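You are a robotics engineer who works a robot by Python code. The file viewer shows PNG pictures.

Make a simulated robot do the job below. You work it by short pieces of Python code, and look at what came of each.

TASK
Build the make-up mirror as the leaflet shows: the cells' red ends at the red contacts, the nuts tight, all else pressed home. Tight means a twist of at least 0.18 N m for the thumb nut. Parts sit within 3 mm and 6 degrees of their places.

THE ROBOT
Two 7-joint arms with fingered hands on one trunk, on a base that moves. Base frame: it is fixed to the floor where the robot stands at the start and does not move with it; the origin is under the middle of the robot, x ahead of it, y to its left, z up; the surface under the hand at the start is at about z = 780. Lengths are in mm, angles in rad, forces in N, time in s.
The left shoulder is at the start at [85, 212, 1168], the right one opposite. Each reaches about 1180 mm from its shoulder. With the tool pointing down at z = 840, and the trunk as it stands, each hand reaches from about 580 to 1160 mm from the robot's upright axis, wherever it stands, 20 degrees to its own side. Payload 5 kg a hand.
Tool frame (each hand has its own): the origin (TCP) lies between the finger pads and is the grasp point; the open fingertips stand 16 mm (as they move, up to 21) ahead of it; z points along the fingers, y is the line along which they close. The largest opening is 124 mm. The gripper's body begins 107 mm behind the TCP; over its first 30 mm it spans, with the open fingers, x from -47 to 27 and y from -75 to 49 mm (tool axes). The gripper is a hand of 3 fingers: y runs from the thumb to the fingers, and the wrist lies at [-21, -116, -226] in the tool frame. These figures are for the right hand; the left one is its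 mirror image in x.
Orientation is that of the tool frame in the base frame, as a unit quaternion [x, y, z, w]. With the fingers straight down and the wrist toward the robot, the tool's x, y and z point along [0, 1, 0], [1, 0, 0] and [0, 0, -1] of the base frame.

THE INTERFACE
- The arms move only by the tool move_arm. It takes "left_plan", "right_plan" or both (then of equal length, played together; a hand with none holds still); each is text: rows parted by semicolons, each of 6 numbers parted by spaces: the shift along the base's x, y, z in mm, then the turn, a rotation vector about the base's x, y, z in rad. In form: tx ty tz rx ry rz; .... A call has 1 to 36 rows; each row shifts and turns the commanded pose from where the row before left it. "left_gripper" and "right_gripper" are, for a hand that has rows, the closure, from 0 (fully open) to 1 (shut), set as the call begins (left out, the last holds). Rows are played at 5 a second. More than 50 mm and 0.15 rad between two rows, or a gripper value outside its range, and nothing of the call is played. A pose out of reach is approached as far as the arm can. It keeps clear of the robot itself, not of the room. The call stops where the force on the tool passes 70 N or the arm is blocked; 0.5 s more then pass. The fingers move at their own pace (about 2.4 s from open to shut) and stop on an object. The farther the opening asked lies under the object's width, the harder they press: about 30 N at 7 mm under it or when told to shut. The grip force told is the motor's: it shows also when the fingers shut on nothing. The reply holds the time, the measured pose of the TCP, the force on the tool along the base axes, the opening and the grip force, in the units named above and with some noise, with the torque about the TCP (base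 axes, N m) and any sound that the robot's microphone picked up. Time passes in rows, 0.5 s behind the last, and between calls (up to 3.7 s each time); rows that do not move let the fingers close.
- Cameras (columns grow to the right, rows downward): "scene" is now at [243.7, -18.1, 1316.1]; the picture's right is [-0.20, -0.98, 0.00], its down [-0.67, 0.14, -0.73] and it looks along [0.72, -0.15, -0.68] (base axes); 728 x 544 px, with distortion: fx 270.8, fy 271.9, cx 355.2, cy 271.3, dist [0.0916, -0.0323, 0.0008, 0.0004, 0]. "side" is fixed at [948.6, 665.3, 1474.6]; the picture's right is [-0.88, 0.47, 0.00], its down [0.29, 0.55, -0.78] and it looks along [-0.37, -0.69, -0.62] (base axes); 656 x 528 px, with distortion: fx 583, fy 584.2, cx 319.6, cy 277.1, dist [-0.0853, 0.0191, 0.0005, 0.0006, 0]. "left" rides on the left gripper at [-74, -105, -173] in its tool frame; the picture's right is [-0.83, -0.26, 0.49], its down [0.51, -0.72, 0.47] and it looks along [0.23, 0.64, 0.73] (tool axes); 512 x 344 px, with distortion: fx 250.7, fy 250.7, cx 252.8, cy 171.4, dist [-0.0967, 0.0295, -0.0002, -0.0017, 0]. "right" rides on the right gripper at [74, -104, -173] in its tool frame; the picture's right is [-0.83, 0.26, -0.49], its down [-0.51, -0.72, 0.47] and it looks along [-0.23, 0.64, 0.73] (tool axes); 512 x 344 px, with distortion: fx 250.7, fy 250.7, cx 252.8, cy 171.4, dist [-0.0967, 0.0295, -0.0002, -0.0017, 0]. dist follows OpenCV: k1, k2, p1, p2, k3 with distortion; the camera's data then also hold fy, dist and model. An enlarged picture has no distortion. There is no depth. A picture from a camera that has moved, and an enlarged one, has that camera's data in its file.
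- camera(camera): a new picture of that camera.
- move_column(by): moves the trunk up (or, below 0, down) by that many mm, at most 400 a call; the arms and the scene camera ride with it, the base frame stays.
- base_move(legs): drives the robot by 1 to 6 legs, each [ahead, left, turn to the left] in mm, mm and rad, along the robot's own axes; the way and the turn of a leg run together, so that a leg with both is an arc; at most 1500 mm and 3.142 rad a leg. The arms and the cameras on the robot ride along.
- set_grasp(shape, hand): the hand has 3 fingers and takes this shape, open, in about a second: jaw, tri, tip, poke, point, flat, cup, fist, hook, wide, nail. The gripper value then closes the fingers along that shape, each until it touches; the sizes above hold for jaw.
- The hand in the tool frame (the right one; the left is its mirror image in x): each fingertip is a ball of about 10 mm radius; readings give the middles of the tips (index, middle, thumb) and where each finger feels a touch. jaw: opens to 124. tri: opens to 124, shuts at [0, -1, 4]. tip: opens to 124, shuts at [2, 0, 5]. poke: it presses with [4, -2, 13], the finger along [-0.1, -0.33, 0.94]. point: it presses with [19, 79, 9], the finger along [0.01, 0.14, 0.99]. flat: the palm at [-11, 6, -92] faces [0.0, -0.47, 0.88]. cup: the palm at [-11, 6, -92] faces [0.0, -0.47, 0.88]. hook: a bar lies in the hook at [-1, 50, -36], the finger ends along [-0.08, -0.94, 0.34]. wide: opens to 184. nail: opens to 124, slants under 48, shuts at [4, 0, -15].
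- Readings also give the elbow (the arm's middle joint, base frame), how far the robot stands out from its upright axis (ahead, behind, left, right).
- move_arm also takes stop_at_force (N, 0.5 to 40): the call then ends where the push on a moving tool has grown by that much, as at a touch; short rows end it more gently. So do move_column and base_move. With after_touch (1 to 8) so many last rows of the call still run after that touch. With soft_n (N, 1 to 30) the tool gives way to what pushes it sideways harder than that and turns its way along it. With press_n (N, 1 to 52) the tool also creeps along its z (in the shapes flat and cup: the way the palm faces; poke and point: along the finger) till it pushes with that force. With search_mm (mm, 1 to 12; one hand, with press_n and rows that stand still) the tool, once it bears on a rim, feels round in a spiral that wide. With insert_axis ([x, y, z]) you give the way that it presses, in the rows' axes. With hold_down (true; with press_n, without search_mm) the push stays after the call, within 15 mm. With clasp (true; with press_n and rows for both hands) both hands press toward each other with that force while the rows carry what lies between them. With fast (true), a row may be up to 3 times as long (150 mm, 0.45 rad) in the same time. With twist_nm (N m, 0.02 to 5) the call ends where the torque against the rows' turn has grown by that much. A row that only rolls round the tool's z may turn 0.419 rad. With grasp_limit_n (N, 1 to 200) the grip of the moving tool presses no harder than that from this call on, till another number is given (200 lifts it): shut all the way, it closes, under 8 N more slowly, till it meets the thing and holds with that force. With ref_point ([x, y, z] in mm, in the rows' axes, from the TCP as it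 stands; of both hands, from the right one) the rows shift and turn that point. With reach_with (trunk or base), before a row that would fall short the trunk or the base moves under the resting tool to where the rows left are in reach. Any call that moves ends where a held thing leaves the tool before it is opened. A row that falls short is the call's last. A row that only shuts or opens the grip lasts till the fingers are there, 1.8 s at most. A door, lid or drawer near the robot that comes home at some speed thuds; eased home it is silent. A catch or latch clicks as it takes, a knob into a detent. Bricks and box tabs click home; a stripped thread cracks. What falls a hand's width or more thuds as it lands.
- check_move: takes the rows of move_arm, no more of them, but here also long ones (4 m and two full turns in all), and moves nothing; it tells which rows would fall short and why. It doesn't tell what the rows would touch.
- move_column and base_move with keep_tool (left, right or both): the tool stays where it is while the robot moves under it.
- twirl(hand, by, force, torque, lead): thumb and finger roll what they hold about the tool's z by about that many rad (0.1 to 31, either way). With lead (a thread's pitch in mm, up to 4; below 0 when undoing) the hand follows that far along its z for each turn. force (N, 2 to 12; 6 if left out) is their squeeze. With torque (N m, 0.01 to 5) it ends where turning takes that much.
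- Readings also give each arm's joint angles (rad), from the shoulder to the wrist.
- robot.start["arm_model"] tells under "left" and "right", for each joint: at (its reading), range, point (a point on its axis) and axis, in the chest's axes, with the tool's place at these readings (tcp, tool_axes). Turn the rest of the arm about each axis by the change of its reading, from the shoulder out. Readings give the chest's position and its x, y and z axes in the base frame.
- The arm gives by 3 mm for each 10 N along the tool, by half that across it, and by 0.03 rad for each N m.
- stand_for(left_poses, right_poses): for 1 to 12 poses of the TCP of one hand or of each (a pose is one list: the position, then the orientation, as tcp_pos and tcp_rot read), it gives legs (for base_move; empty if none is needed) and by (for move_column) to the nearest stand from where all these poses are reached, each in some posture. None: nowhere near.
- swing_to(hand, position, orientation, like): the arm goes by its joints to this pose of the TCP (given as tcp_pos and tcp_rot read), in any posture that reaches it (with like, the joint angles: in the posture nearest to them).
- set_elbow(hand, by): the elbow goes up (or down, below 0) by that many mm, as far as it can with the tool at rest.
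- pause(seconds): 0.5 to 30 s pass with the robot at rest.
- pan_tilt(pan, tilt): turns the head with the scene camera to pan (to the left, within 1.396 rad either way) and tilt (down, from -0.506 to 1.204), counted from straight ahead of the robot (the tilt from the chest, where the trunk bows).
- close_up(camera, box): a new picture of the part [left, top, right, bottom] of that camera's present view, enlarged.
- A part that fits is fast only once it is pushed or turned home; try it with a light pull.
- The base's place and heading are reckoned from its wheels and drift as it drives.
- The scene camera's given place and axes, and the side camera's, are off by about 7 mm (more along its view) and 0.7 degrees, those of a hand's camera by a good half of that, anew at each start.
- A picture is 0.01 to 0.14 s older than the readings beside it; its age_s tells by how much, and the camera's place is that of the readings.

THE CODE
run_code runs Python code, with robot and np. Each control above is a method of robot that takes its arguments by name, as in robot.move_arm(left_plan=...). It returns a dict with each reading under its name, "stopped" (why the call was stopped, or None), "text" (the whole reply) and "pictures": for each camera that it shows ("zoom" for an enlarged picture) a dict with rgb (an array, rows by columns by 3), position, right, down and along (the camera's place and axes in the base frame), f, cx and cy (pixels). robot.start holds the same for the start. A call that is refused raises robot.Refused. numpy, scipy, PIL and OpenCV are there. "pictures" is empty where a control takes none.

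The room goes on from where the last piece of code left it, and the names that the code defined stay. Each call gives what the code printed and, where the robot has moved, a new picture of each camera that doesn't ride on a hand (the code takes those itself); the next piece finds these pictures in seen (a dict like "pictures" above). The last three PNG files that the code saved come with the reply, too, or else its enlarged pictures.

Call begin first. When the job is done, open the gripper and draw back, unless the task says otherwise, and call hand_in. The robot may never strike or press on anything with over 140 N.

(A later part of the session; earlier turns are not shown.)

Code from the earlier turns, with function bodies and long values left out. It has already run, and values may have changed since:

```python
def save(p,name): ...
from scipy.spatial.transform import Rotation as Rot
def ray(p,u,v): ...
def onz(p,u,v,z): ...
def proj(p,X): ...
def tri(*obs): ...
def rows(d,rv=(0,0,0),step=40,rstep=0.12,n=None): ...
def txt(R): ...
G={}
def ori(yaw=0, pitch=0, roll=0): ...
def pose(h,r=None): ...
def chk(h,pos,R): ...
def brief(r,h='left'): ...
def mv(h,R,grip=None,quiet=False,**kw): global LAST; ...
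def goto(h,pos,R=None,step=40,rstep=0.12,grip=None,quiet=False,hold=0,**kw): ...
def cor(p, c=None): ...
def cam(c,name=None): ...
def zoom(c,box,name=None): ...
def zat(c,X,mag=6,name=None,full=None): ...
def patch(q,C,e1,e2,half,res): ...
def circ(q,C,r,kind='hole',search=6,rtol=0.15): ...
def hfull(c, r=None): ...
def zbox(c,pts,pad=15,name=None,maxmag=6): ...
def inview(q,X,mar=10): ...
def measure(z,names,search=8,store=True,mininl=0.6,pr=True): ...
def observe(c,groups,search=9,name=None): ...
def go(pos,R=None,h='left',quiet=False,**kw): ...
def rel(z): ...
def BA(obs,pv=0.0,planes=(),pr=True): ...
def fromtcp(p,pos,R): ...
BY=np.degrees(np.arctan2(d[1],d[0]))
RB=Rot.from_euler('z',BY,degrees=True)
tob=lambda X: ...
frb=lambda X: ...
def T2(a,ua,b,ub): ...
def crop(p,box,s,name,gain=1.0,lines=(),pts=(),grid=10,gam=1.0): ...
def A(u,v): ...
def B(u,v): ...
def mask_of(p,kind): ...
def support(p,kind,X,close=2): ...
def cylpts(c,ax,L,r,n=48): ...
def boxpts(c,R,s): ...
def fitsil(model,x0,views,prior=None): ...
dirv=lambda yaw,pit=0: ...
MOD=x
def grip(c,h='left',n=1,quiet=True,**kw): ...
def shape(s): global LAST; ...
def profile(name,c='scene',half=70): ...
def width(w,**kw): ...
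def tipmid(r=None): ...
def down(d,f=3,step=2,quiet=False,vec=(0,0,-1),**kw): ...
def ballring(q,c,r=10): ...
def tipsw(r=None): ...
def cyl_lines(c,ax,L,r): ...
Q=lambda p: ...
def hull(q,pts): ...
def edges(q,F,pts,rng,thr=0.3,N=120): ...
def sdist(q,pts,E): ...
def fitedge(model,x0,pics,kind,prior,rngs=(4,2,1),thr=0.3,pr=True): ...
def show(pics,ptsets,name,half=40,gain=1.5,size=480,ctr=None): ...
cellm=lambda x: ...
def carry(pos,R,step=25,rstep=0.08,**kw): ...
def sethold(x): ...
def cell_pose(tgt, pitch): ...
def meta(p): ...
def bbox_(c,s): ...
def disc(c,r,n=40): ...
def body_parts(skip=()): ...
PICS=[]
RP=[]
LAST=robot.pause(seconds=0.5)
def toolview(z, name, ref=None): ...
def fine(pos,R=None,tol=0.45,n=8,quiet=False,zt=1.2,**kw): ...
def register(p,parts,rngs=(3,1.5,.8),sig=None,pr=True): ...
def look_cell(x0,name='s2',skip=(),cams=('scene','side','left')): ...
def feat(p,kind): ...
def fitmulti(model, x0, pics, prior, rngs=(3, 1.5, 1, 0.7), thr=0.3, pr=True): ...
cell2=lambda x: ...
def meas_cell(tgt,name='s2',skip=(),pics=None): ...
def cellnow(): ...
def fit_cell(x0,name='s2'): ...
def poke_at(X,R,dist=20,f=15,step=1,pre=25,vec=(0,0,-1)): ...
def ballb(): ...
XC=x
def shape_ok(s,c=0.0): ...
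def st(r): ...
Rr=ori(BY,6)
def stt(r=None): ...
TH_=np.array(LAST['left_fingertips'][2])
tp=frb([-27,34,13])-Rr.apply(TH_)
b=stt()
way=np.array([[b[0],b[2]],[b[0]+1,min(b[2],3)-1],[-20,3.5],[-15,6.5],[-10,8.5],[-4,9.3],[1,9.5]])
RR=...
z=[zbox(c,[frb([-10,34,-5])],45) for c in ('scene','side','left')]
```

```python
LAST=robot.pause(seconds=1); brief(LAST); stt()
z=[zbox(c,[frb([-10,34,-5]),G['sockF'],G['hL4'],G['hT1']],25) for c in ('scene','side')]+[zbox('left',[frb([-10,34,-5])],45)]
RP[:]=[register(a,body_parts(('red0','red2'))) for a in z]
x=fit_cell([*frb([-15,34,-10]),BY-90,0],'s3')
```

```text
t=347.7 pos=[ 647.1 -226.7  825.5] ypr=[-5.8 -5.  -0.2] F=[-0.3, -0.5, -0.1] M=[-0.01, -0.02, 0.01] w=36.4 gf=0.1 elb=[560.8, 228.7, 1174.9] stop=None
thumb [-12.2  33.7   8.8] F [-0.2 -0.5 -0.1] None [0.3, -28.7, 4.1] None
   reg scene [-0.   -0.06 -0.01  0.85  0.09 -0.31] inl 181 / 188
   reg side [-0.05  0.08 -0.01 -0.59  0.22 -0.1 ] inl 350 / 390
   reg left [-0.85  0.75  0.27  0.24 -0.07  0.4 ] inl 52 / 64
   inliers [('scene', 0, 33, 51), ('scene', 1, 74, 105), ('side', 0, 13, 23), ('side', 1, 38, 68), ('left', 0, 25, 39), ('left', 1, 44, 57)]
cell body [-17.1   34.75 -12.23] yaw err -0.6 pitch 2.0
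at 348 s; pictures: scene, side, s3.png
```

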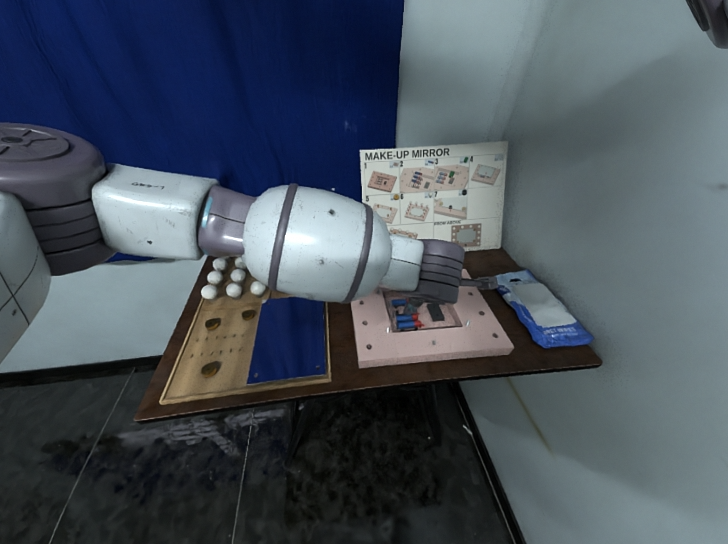

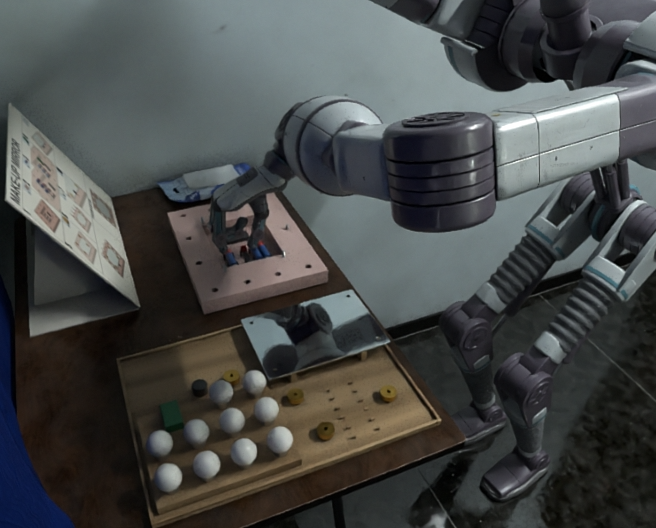

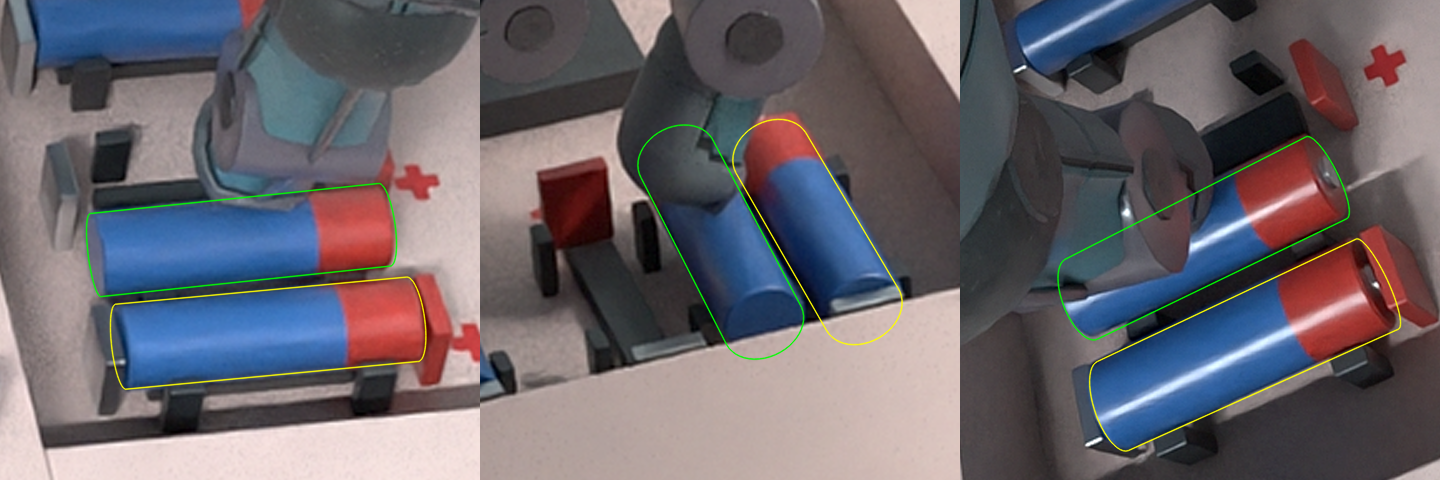

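```python
mv('left',rows([0,0,30],step=10),quiet=True)
width(20); Rr=ori(BY,30); TH_=np.array(LAST['left_fingertips'][2]); print(LAST['left_fingertips'])
tp=frb([-28.5,34.5,14])-Rr.apply(TH_); print(chk('left',tp,Rr))
fine(tp+[0,0,25],Rr,tol=2); fine(tp,Rr,tol=.6); stt()
down(14,2,.8,quiet=True); b=stt()
SCN=[cam('scene')]
z=[zbox(c,[frb([-17,34,-5])],45) for c in ('side','left')]
show(z,[cellm(XC)],'s3',35,size=640)
```

```text
[[-2.1, 17.6, 4.8], [12.2, -3.8, -56.7], [-0.3, -19.2, 3.2]]
every row is in reach
left fingertips at the last pose, as now bent (base frame): [[635.0, -227.0, 840.0], [587.0, -207.0, 882.0], [602.0, -221.0, 822.0]]
it 1 err [-0.2 -0.3  0.4] t=352.0 pos=[ 617.6 -222.7  861.9] ypr=[ -5.9 -29.9   0.2] F=[1.0, 0.3, 0.3] M=[0.02, 0.05, -0.03] w=21.6 gf=0.1 elb=[563.9, 185.5, 1187.3] stop=None
it 7 err [-1.3 -0.2 -1.8] t=356.8 pos=[ 616.5 -222.6  834.7] ypr=[ -6.  -30.2   0.1] F=[0.2, -0.5, 0.4] M=[0.03, 0.0, -0.02] w=21.6 gf=0.1 elb=[565.2, 184.5, 1169.5] stop=None
thumb [-31.9  34.4  11. ] F [ 0.2 -0.5  0.4] None [-0.1, -21.6, 3.1] None
t=360.0 pos=[ 616.3 -222.6  826.8] ypr=[ -5.8 -30.2   0.2] F=[1.3, -0.6, 1.3] M=[-0.03, 0.0, 0.01] w=17.8 gf=0.1 elb=[564.3, 185.5, 1167.2] stop=stopped in row 14 (left hand): the force on the tool changed by as much as was asked; the commanded pose now lies on the row's line, as far along as the tool got
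   left_touch: [-, -, [-4.9, -27.7, 12.1]]
   stopped in row 14 (left hand): the force on the tool changed by as much as was asked; the commanded pose now lies on the row's line, as far along as the tool got
thumb [-30.7  34.3   3.2] F [ 1.4 -0.5  1.3] [None, None, [-4.9, -27.7, 12.1]] [-0.1, -20.4, 3.8] stop
at 360 s; pictures: scene, side, s3.png
```

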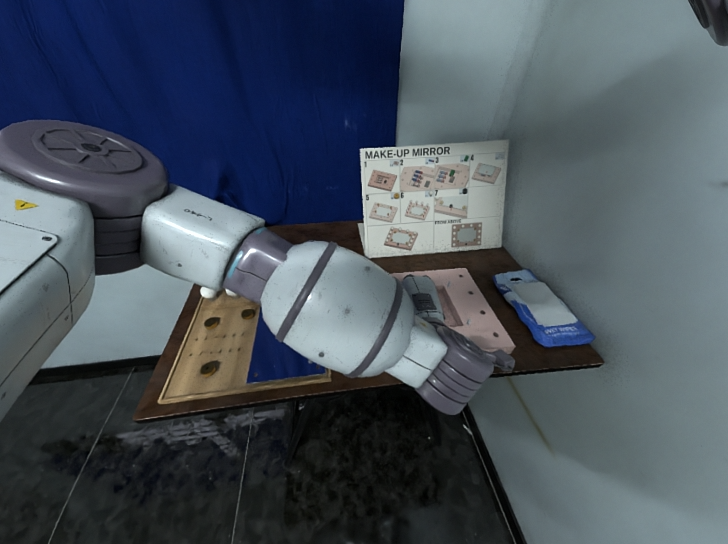

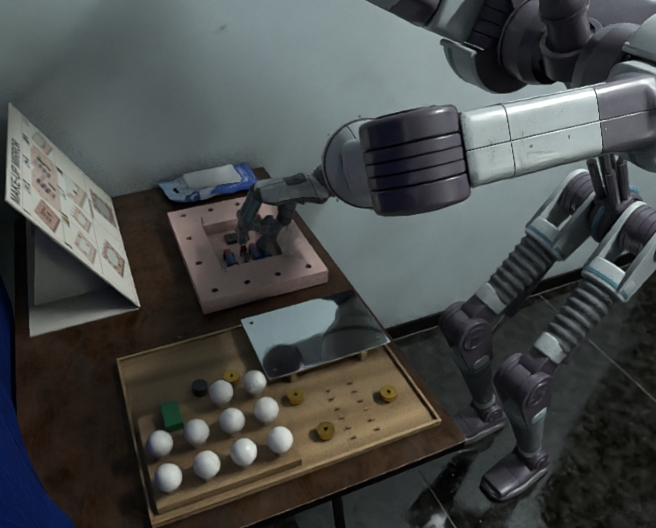

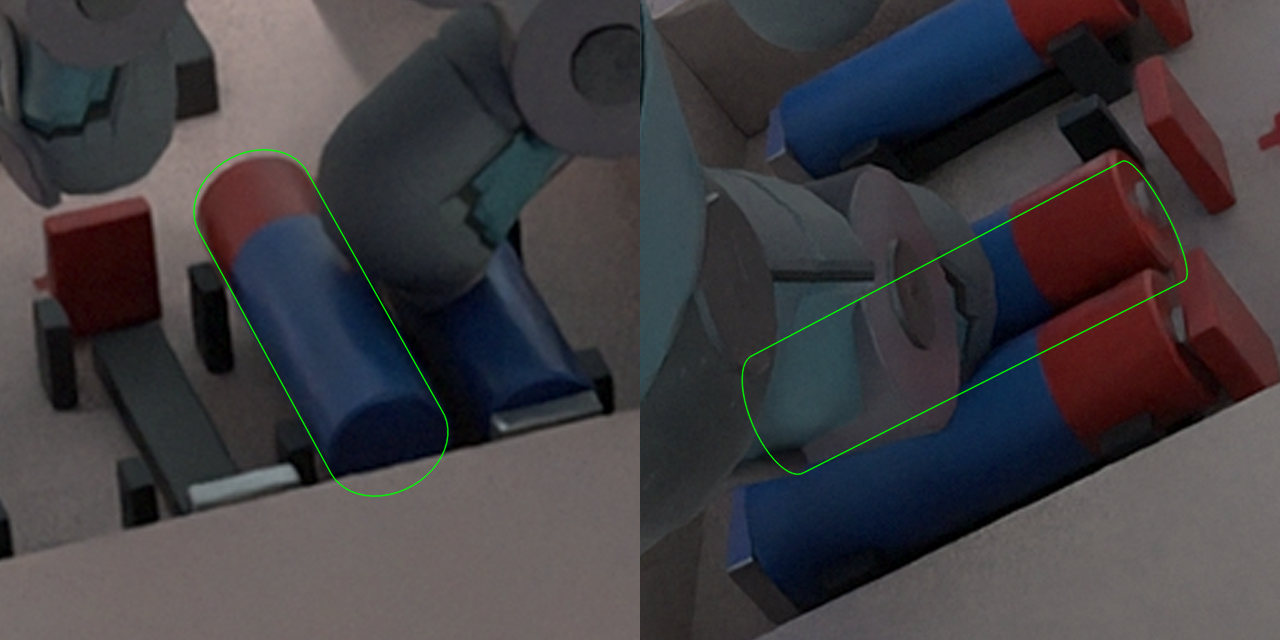

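```python
r=mv('left',[list(RB.apply([0.7,0,-0.15]))+[0,0,0]]*6,quiet=True,press_n=2,insert_axis=[0,0,-1]); stt()
xs=np.arange(0,27.1,0.75); arc=lambda x:np.sqrt(max(14**2-min(x-12.9,0)**2,0))
zs=np.array([0.7*(arc(max(x-1.0,0))-arc(0)) for x in xs])
RR=[list(RB.apply([0.75,0,dz]))+[0,0,0] for dz in np.diff(zs)]
r=mv('left',RR[:24],quiet=True,press_n=2,insert_axis=[0,0,-1]); stt()
z=[zbox(c,[frb([-10,34,-5])],45) for c in ('side','left')]
show(z,[cellm(XC),cellm([*frb([0,34.2,-8]),BY-90,0])],'s3',35,size=640)
```

```text
thumb [-27.3  33.5   2.1] F [0.3 0.  2.8] [None, None, [-2.3, -29.0, 11.1]] [0.1, -21.8, 4.1] None
thumb [-9.3 32.9 14.3] F [-0.   0.1 -0.3] None [-1.4, -19.6, 2.9] None
at 367 s; pictures: scene, side, s3.png
```

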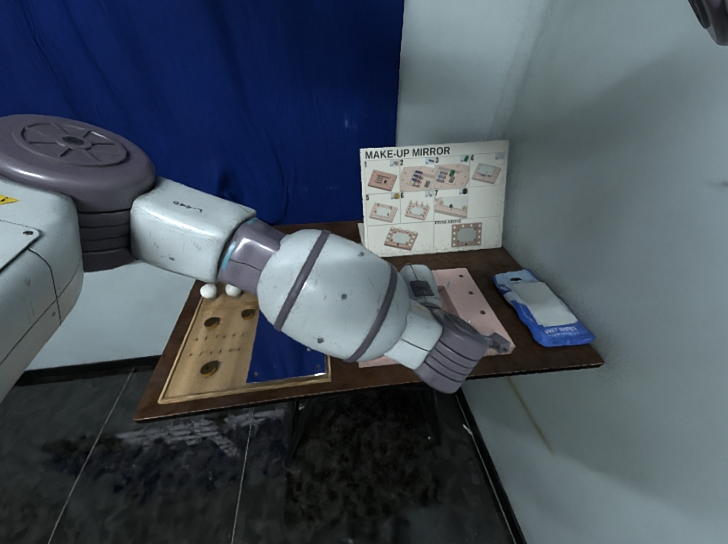

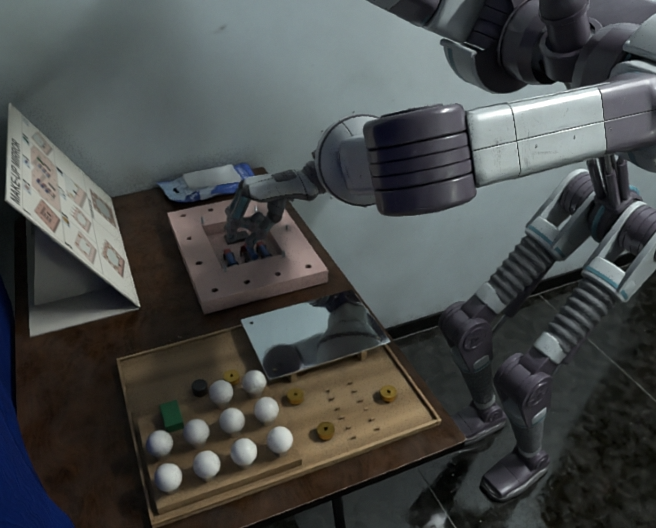

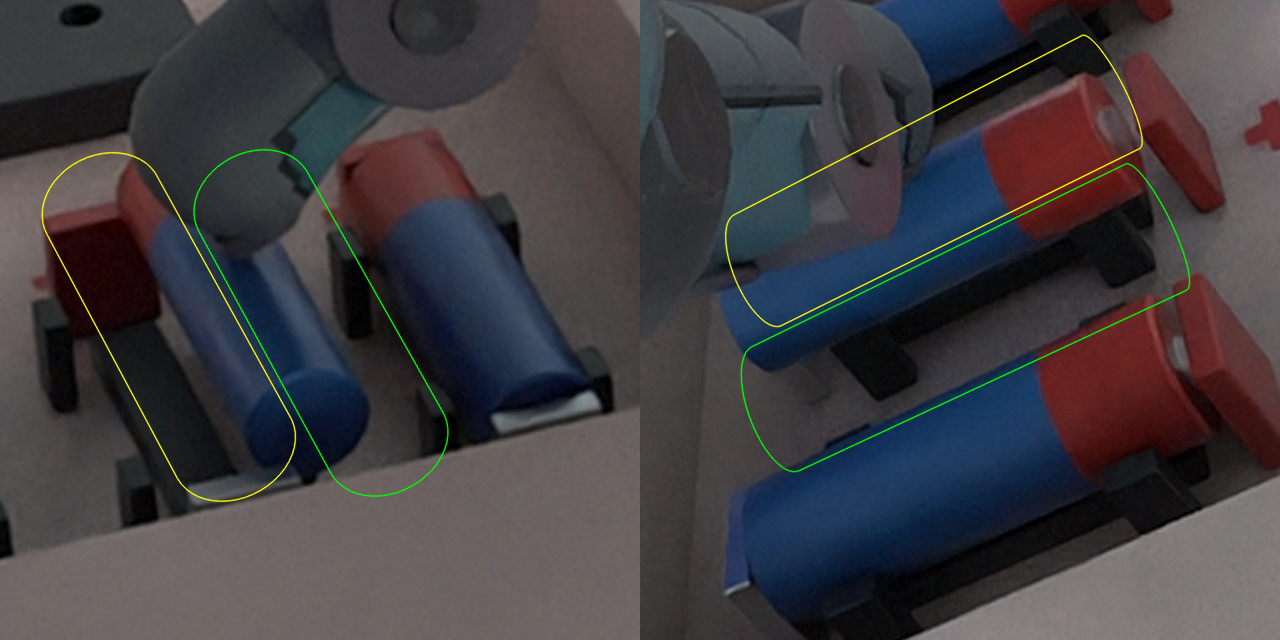

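```python
z=[zbox('side',[frb([-10,34,-5]),G['sockF'],G['hL2'],G['hL3']],25),zbox('left',[frb([-10,34,-5]),G['sockF'],G['sockN'],frb([34,7,-18])],25)]
RP[:]=[register(a,body_parts(('red0','red2'))) for a in z]
x=fit_cell([*frb([-9,34.5,-7]),BY-90,0],'s3'); stt()
```

```text
reg side [ 0.    0.02 -0.03 -0.27  0.31  0.53] inl 212 / 237
   reg left [-1.04 -0.02 -0.56  0.97 -1.77 -1.2 ] inl 118 / 127
   inliers [('side', 0, 37, 40), ('side', 1, 94, 100), ('left', 0, 28, 44), ('left', 1, 36, 65)]
cell body [-8.45 34.06 -7.54] yaw err -0.0 pitch -1.1
thumb [-9.3 32.9 14.3] F [-0.   0.1 -0.3] None [-1.4, -19.6, 2.9] None
at 367 s; pictures: s3.png
```

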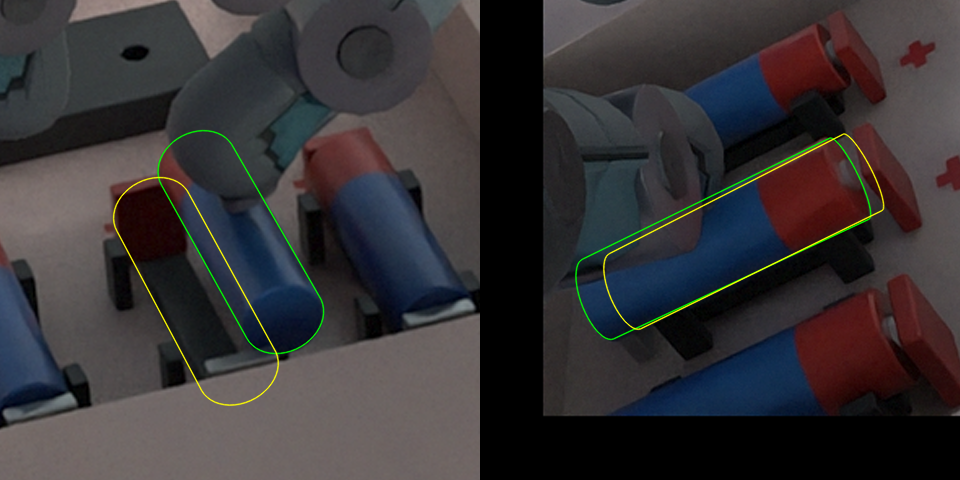

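```python
bd=lambda *v:RB.apply(np.array(v,float))
mv('left',rows(bd(0,0,3),n=1)+rows(bd(-13,1,0),n=3)+rows(bd(0,0,-6.5),n=3),quiet=True); stt()
mv('left',rows(bd(12,0,0),step=0.8),quiet=True,stop_at_force=4); stt()
z=[zbox('side',[frb([-10,34,-5]),G['sockF'],G['hL2'],G['hL3']],25),zbox('left',[frb([-10,34,-5]),G['sockF'],G['sockN'],frb([34,7,-18])],25)]
RP[:]=[register(a,body_parts(('red0','red2'))) for a in z]
x=fit_cell([*frb([-3,34.2,-9]),BY-90,0],'s3')
```

```text
thumb [-20.9  34.2   9.6] F [-1.2 -1.1  0.2] None [0.4, -20.6, 3.3] None
thumb [-10.7  35.2   9.7] F [ 0.1 -0.5 -0.4] None [0.4, -20.6, 3.3] None
   reg side [-0.02  0.01 -0.02 -0.44  0.5   0.35] inl 190 / 219
   reg left [-1.13  0.87 -0.75  0.6  -1.71  0.28] inl 121 / 127
   inliers [('side', 0, 27, 43), ('side', 1, 79, 110), ('left', 0, 14, 26), ('left', 1, 21, 30)]
cell body [ 0.01 34.13 -8.58] yaw err -1.6 pitch -2.3
at 374 s; pictures: scene, side, s3.png
```

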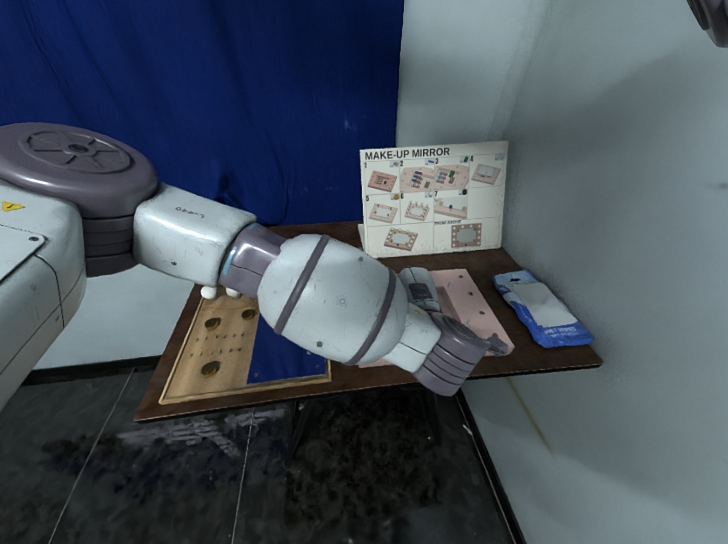

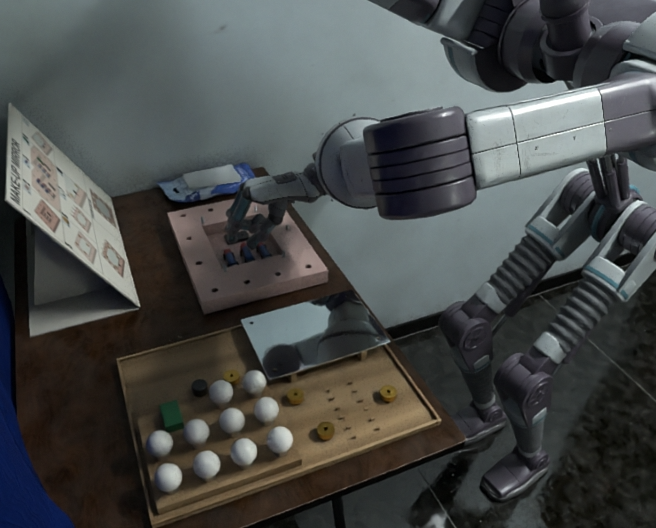

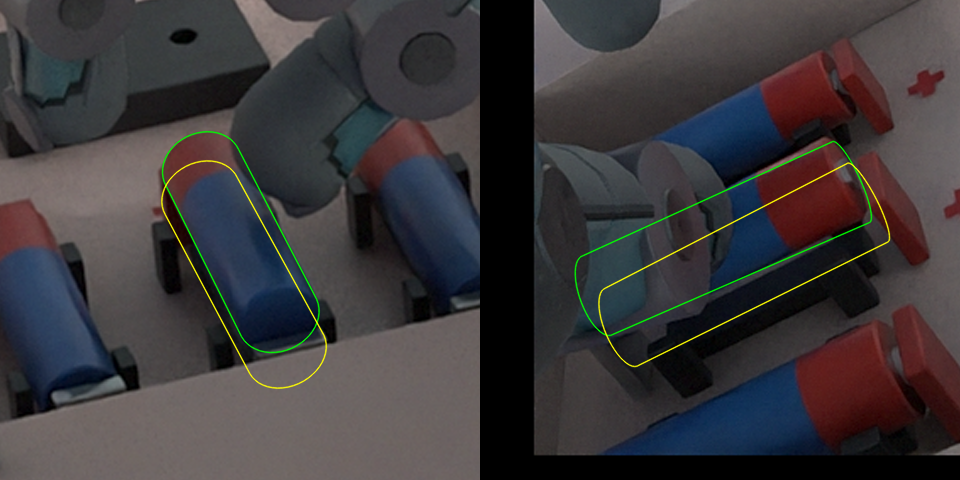

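```python
mv('left',rows(bd(-3,0,4),n=2)+rows(bd(0,0,50),n=4),quiet=True)
go((640,-190,900),ori(BY,10))
grip(0.0); t=shape_ok('poke'); print(t)
BALL=t[0].copy()
R=ori(BY,10); tp=frb([-0.5,34.5,13])-R.apply(BALL)
fine(tp+[0,0,20],R,tol=1.5,quiet=True); fine(tp,R,tol=.6); print(LAST['left_fingertips']); b=ballb()
if abs(b[0])<2:
    down(20,15,1); ballb()
```

```text
t=382.4 pos=[ 638.1 -189.6  900.9] ypr=[ -6.  -10.3  -0.4] F=[0.0, 0.1, 0.8] M=[-0.01, 0.02, 0.02] w=21.5 gf=0.0 elb=[557.9, 269.7, 1216.7] stop=None
[[ -4.5   0.9   3.9]
 [ 13.   -4.9 -57.8]
 [ -8.8  -4.9 -49.2]]
it 7 err [-0.7  1.3 -0.9] t=399.5 pos=[ 628.9 -218.1  825.9] ypr=[ -5.8 -10.2  -0.1] F=[0.6, 0.9, -0.1] M=[0.02, 0.02, 0.02] w=0.0 gf=0.1 elb=[564.3, 230.9, 1163.4] stop=None
[[-4.5, 0.9, 3.9], [13.0, -4.9, -57.8], [-8.7, -3.9, -49.4]]
ball bottom (body) [-1.3 35.7  2.1]
t=404.1 pos=[ 630.  -220.2  812.6] ypr=[ -5.8 -10.   -0.2] F=[0.4, 0.5, 12.7] M=[-0.06, -0.06, 0.0] w=0.0 gf=0.0 elb=[562.5, 229.4, 1151.3] stop=None
   left_touch: [[-4.2, 0.9, 10.5], -, -]
   heard: snap
ball bottom (body) [  0.2  33.6 -11. ]
at 404 s; pictures: scene, side
```

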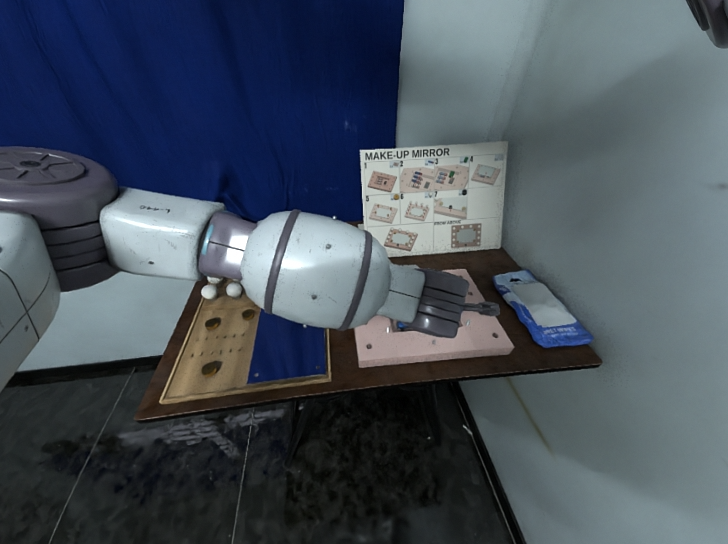

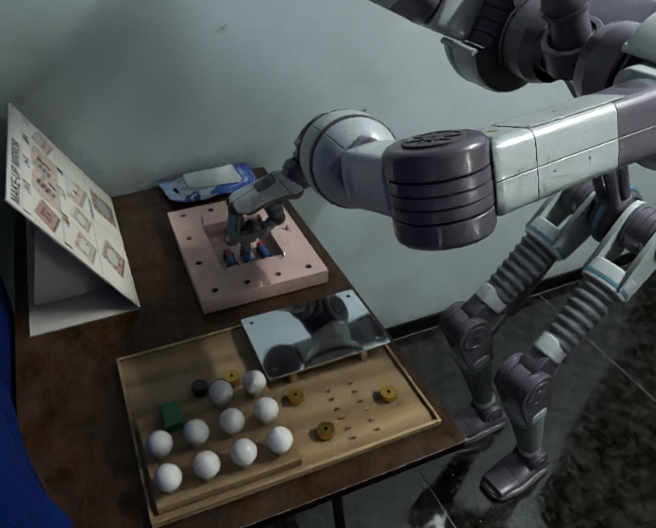

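```python
mv('left',rows([0,0,18],step=6),quiet=True); print(LAST['left_fingertips'])
tp=frb([-34.3,33,10])-R.apply(BALL); fine(tp,R,tol=.7); b=ballb()
if abs(b[0]+34)<2: down(16,14,1); ballb()
mv('left',rows([0,0,50],step=10),quiet=True)
go((740,-60,900),ori(-50))
SCN=[cam('scene')]
x=look_cell([*frb([0,34.3,-15]),BY-90,0],'s3',skip=('red0','red2','red1'))
for bx in (34,-34): fit_cell([*frb([bx,34.3,-15]),BY-90,0],None)
```

```text
[[-4.6, 1.2, 3.8], [13.0, -4.9, -57.8], [-9.2, -4.8, -50.3]]
it 4 err [-0.1  0.   0.5] t=407.6 pos=[ 595.7 -217.4  824.3] ypr=[ -5.8 -10.2  -0.2] F=[0.0, 0.0, 1.0] M=[0.01, -0.01, 0.02] w=0.0 gf=0.1 elb=[563.4, 225.5, 1156.3] stop=None
ball bottom (body) [-34.2  32.9   0.7]
t=411.4 pos=[ 596.4 -217.6  812.7] ypr=[ -5.7 -10.6  -0.3] F=[0.5, 1.4, 11.4] M=[-0.07, -0.02, -0.01] w=0.0 gf=0.1 elb=[564.5, 224.0, 1148.8] stop=None
   left_touch: [[-4.8, 1.1, 11.1], -, -]
ball bottom (body) [-31.2  34.2 -10.5]
t=415.6 pos=[738.5 -59.2 900.8] ypr=[-50.1   0.1   0.1] F=[0.4, 1.1, 0.3] M=[0.02, -0.01, 0.0] w=0.0 gf=0.1 elb=[504.1, 430.2, 1257.7] stop=None
   reg scene [ 0.19 -0.1  -0.1   0.71 -1.44  0.07] inl 433 / 440
   reg side [ 0.02  0.02 -0.09 -0.63 -0.21  0.44] inl 168 / 174
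   reg left [-0.25  1.62 -0.66 -0.43 -0.79 -0.94] inl 93 / 94
   inliers [('scene', 0, 28, 53), ('scene', 1, 68, 119), ('side', 0, 3, 8), ('side', 1, 9, 23), ('left', 0, 28, 44), ('left', 1, 68, 98)]
cell body [ -0.13  34.54 -14.56] yaw err 0.3 pitch -0.9
   inliers [('scene', 0, 27, 52), ('scene', 1, 70, 120), ('left', 0, 30, 46), ('left', 1, 74, 100)]
cell body [ 33.9   34.41 -14.75] yaw err -1.4 pitch -0.5
   inliers [('scene', 0, 39, 53), ('scene', 1, 97, 116), ('side', 0, 21, 38), ('side', 1, 58, 88), ('left', 0, 21, 44), ('left', 1, 54, 98)]
cell body [-34.28  34.55 -14.6 ] yaw err 0.2 pitch -0.4
at 416 s; pictures: scene, side, s3.png
```

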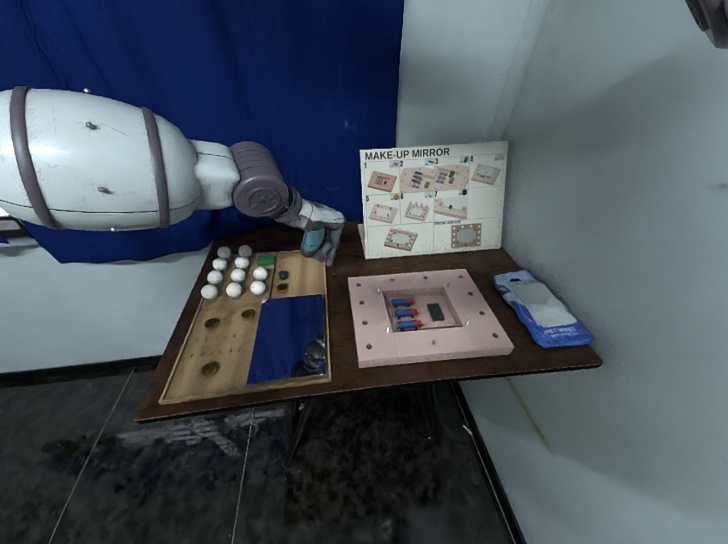

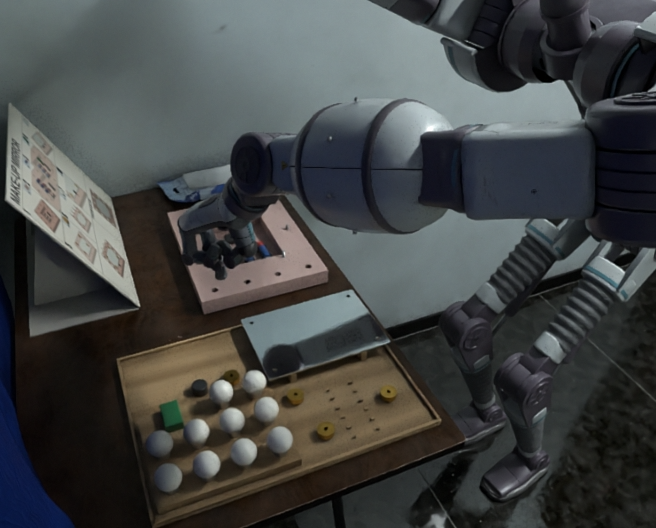

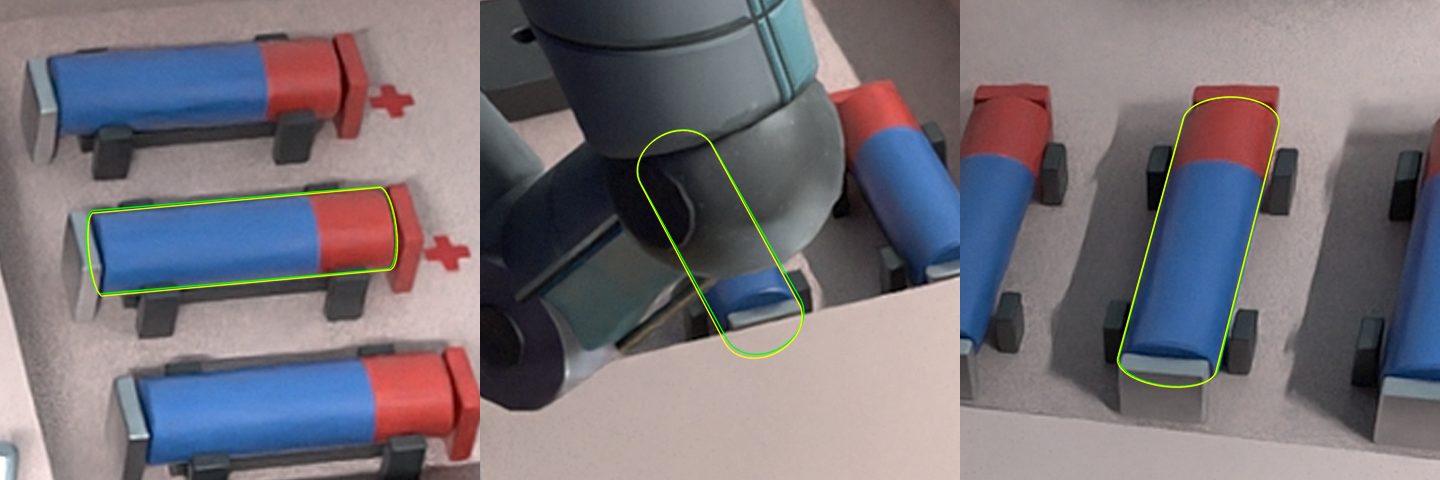

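```python
go((800,60,930),ori(-20))
t=shape_ok('tip',0.73); print(t,LAST['left_grip_width'])
Rm=ori(-2); c=MOD[:3]; tp=c-Rm.apply([-1,-0.8,0])
fine([tp[0],tp[1],870],Rm,tol=2); fine([tp[0],tp[1],836],Rm,tol=.6)
SCN=[cam('scene')]
modm=lambda x:boxpts(x[:3],Rot.from_euler('ZYX',x[3:6],degrees=True),np.array([24,43.4,13.6]))
z=[zbox(k,[c+[0,0,10]],50) for k in ('scene','side','left')]
show(z,[modm([*c,-5,0,0])]+[ballring(cor(z[0]),a) for a in tipsw()[[0,2]]],'s3',50)
```

```text
t=417.7 pos=[800.3  59.2 930.1] ypr=[-20.   -0.    0.4] F=[0.3, 0.4, -0.4] M=[-0.01, 0.02, -0.01] w=0.0 gf=0.0 elb=[468.3, 479.8, 1271.9] stop=None
[[ -0.6  25.4   5.9]
 [ 13.6  -3.9 -57.2]
 [ -0.8 -27.8   2.7]] 33.9
it 1 err [-0.3  1.2  0.9] t=422.9 pos=[884.7 104.3 870.9] ypr=[-1.6  0.1  0.1] F=[0.2, -0.1, -0.2] M=[0.02, -0.03, -0.02] w=34.2 gf=0.1 elb=[495.9, 448.7, 1242.2] stop=None
it 3 err [ 0.1 -0.3 -0.2] t=425.3 pos=[885.1 102.8 835.8] ypr=[-2.4  0.   0.2] F=[0.6, -0.2, 0.6] M=[-0.03, 0.0, -0.02] w=34.2 gf=0.2 elb=[504.3, 444.9, 1219.7] stop=None
at 425 s; pictures: scene, side, s3.png
```

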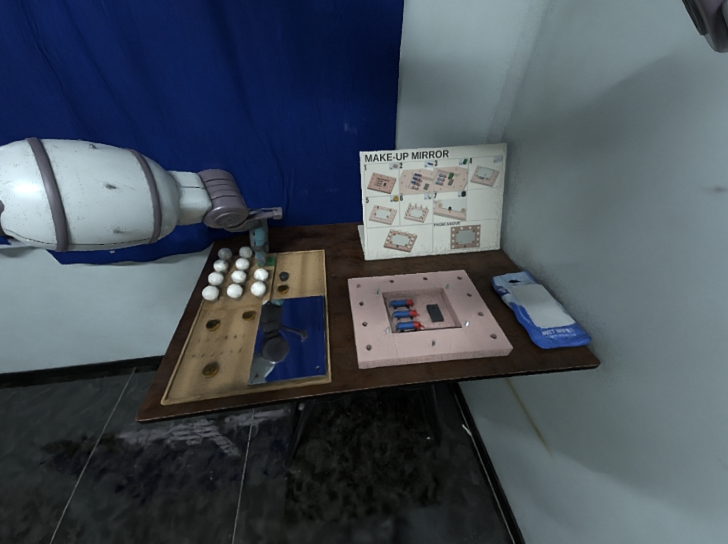

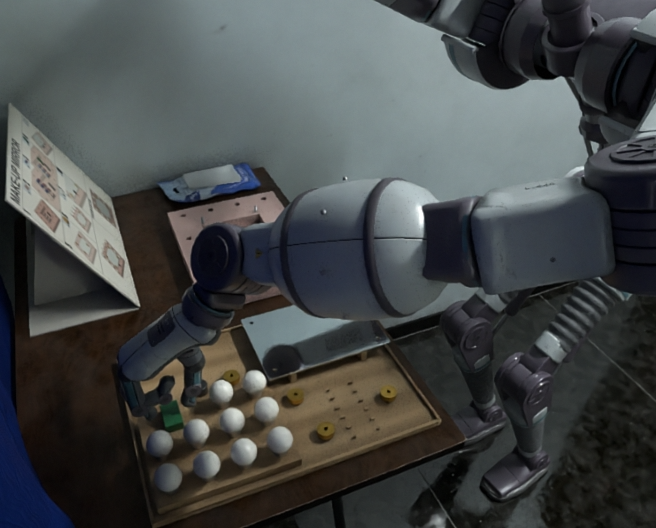

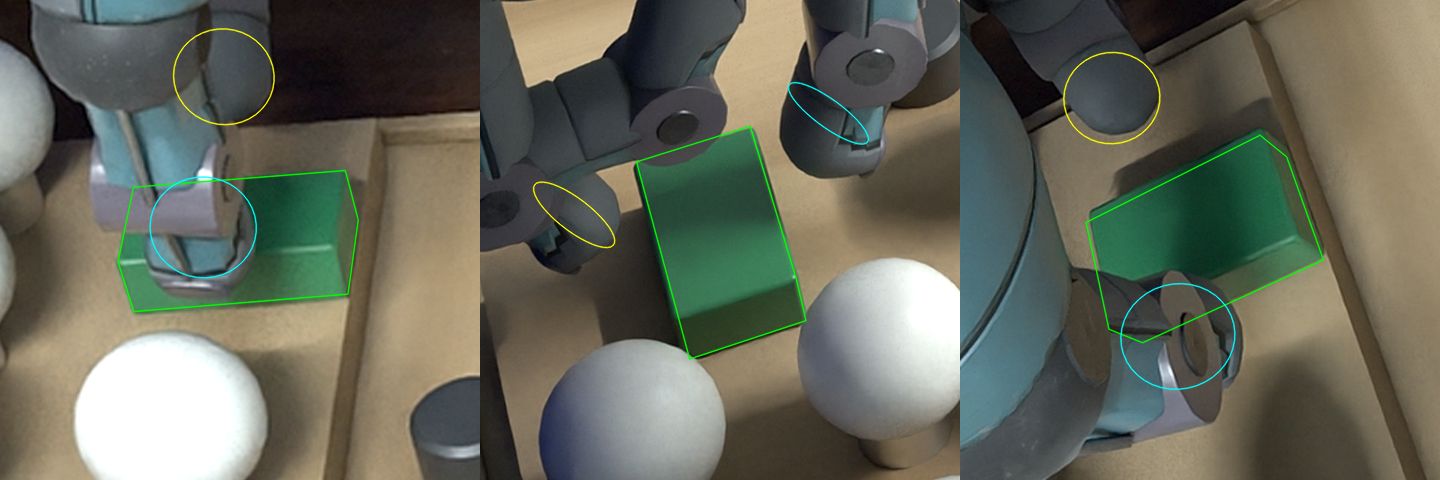

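```python
fine([tp[0],tp[1],824],Rm,tol=.6)
down(10,2.5,1)
r=mv('left',[[0]*6]*2,press_n=2.5)
r=grip(1.0,n=7,quiet=False,grasp_limit_n=7,press_n=2.5); print(r['left_fingertips'])
p0,R0_=pose('left')
r=mv('left',rows([0,0,16],step=4),stop_at_force=8); print(r['left_fingertips'])
if not r['stopped']: r=mv('left',rows([0,0,34],step=12))
HM=dict(c=R0_.inv().apply(c-p0),R=R0_.inv()*Rot.from_euler('z',-5,degrees=True)); print(HM['c'])
def mod_x():
    p,R=pose('left'); return np.r_[p+R.apply(HM['c']),(R*HM['R']).as_euler('ZYX',degrees=True)]
x0=mod_x(); z=[zbox(k,[x0[:3]],40) for k in ('scene','side','left')]
x=fitmulti(lambda x:[(modm(x),'green',1)],x0,z[:2],[2,2,2,4,4,4]); print(x,x-x0)
show(z,[modm(x)],'s3',40)
```

```text
it 7 err [0.4 0.7 0. ] t=429.9 pos=[885.4 103.8 824. ] ypr=[-1.9 -0.  -0.2] F=[-0.1, -0.3, -0.1] M=[0.02, 0.0, 0.02] w=34.2 gf=0.1 elb=[501.5, 445.4, 1206.1] stop=None
t=432.6 pos=[886.5 103.2 816.4] ypr=[-1.9 -0.  -0.2] F=[-0.7, 0.1, 1.6] M=[-0.02, -0.08, 0.04] w=32.7 gf=0.2 elb=[504.0, 443.4, 1202.7] stop=stopped in row 10 (left hand): the force on the tool changed by as much as was asked; the commanded pose now lies on the row's line, as far along as the tool got
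   left_touch: [[-4.4, 29.1, 16.9], -, -]
   stopped in row 10 (left hand): the force on the tool changed by as much as was asked; the commanded pose now lies on the row's line, as far along as the tool got
t=433.1 pos=[886.5 103.3 816.3] ypr=[-1.9 -0.2 -0.2] F=[0.3, -0.4, 2.3] M=[-0.04, -0.05, 0.04] w=33.3 gf=0.0 elb=[504.0, 443.4, 1202.7] stop=None
   left_touch: [[-4.5, 28.9, 16.2], -, -]
t=435.3 pos=[887.  103.4 816.1] ypr=[-1.9 -0.2 -0.2] F=[1.1, 0.1, 1.9] M=[0.01, -0.09, 0.0] w=22.8 gf=7.0 elb=[504.0, 446.6, 1199.9] stop=None
   left_touch: [[-2.9, 14.2, 8.3], -, [-1.5, -14.4, 2.6]]
[[-1.9, 19.1, 4.5], [12.9, -4.6, -71.0], [0.7, -23.2, 3.4]]
t=436.5 pos=[886.5 104.5 831.7] ypr=[-2.1 -0.  -0.2] F=[-0.4, 0.1, -0.3] M=[0.01, 0.0, 0.01] w=22.7 gf=7.1 elb=[500.3, 445.3, 1206.8] stop=None
   left_touch: [[-1.8, 11.7, 5.5], -, [-0.9, -13.3, 2.9]]
[[-1.9, 19.1, 4.5], [13.0, -3.4, -71.7], [0.7, -23.2, 3.4]]
t=437.6 pos=[885.7 104.6 865.2] ypr=[-1.9 -0.2 -0.2] F=[-0.3, -0.3, -0.3] M=[0.02, 0.0, -0.03] w=22.7 gf=7.3 elb=[495.1, 452.2, 1228.0] stop=None
   left_touch: [[-1.9, 12.4, 4.4], -, [-1.0, -14.0, 2.1]]
[-1.305 -2.809  9.094]
   inliers [('scene', 0, 45, 66), ('side', 0, 51, 80)]
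[885.061 101.719 855.995  -5.594  -7.819  -1.179] [ 2.187 -1.646 -0.107 -0.594 -7.819 -1.179]
at 438 s; pictures: scene, side, s3.png
```

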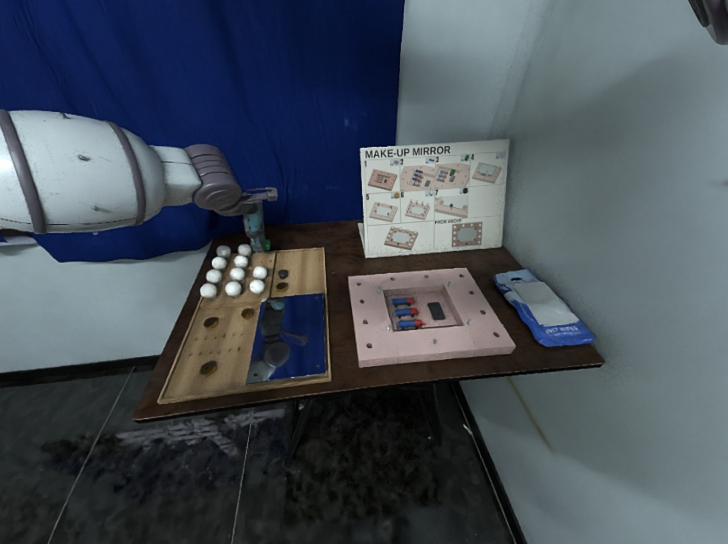

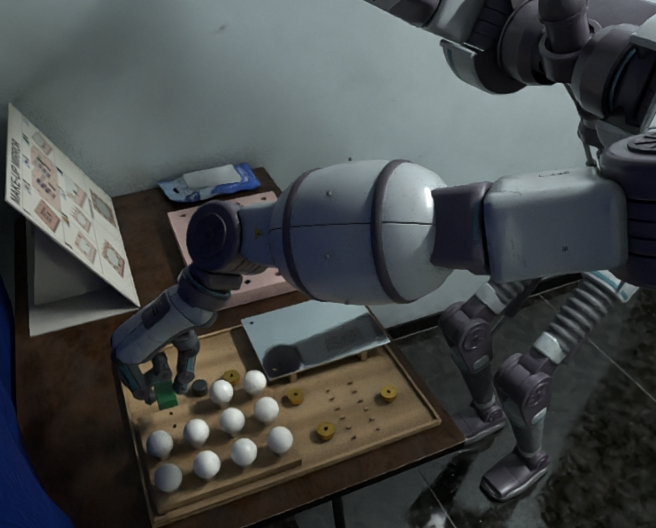

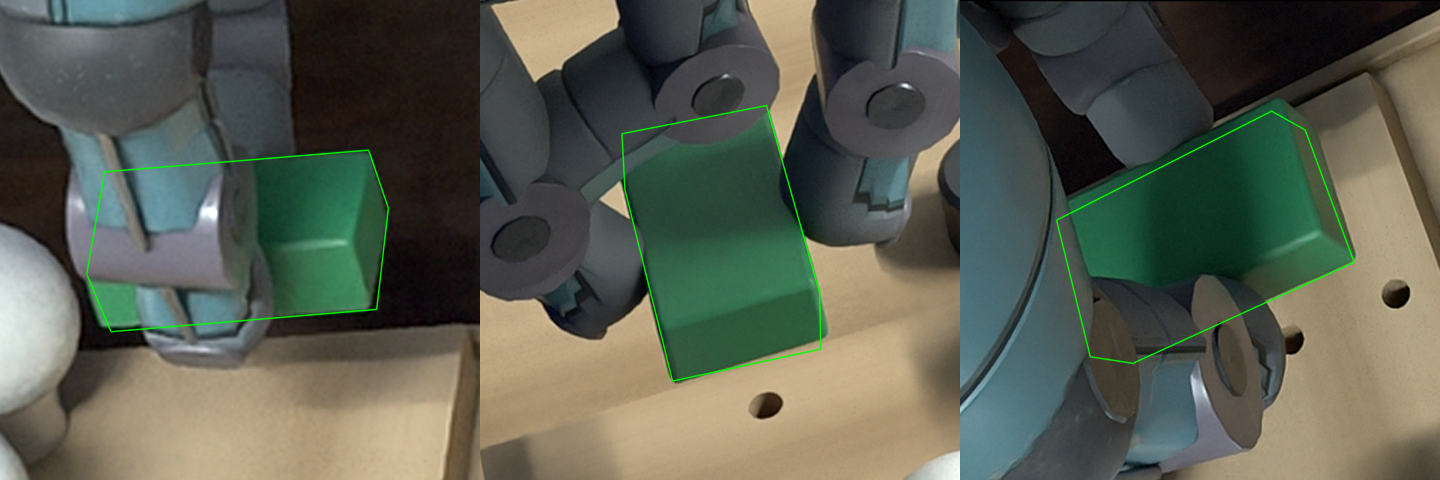

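```python
HM['c']=np.array([-2.0,-1.5,9.1])
def mod_pose(tgt):
    Rw=Rot.from_euler('z',BY-90,degrees=True); R=Rw*HM['R'].inv(); return np.array(tgt)-R.apply(HM['c']),R
tp,Rt=mod_pose(frb([0,-42,12]))
mv('left',rows([0,0,25],n=2),quiet=True)
carry(tp+[0,0,45],Rt,step=30,rstep=.1); r=goto('left',tp,Rt,step=12)
SCN=[cam('scene')]
def meas_mod(name='s3',pics=None):
    x0=mod_x(); refs=[x0[:3],frb([0,-42,-20]),frb([34,7,-18]),frb([-34,7,-18])]
    pics=pics or [zbox('scene',refs+[G['hT2'],G['hR3']],20),zbox('side',refs+[G['hR2'],G['hR3']],25),zbox('left',refs,28)]; PICS[:]=pics
    RP[:]=[register(a,body_parts()) for a in pics]
    x=fitmulti(lambda x:[(modm(x),'green',1)],x0,RP,[2,2,2,3,2,2],rngs=(3,2,1.2,.8)); print('module body',tob(x[:3]).round(2),'yaw err %.1f'%(x[3]-BY+90),'tilts',x[4:].round(1),'moved',(x-x0).round(1))
    p,R=pose('left'); HM.update(c=R.inv().apply(x[:3]-p),R=R.inv()*Rot.from_euler('ZYX',x[3:],degrees=True))
    show(RP,[modm(x),bbox_([0,-42,-22],[47.8,27.6,7.6])],name,42); return x
x=meas_mod()
```

```text
t=442.6 pos=[ 623.9 -301.   876.4] ypr=[-92.8  -0.3   0.1] F=[-0.2, 0.2, 0.3] M=[-0.02, -0.02, -0.01] w=22.7 gf=7.1 elb=[565.6, 243.9, 1186.6] stop=None
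   left_touch: [[-2.3, 12.0, 5.1], -, [-0.8, -13.5, 3.0]]
t=443.8 pos=[ 626.3 -301.1  830.3] ypr=[-92.7   0.2  -0.1] F=[0.4, 0.0, -0.6] M=[0.03, 0.01, -0.04] w=22.7 gf=7.1 elb=[563.4, 236.0, 1159.7] stop=None
   left_touch: [[-2.1, 12.3, 4.9], -, [-1.1, -15.0, 2.9]]
   reg scene [-0.1  -0.05  0.12  0.02 -0.98 -0.3 ] inl 299 / 314
   reg side [-0.12  0.04 -0.04 -0.01 -0.17 -0.49] inl 259 / 319
   reg left [ 0.67  1.14 -0.15  0.13 -0.23 -0.63] inl 98 / 126
   inliers [('scene', 0, 64, 82), ('side', 0, 64, 72), ('left', 0, 39, 64)]
module body [ -0.72 -41.82  10.2 ] yaw err -1.4 tilts [-2.2 -0.9] moved [-1.6 -0.4 -0.9 -1.4 -2.6 -0.9]
at 444 s; pictures: scene, side, s3.png
```

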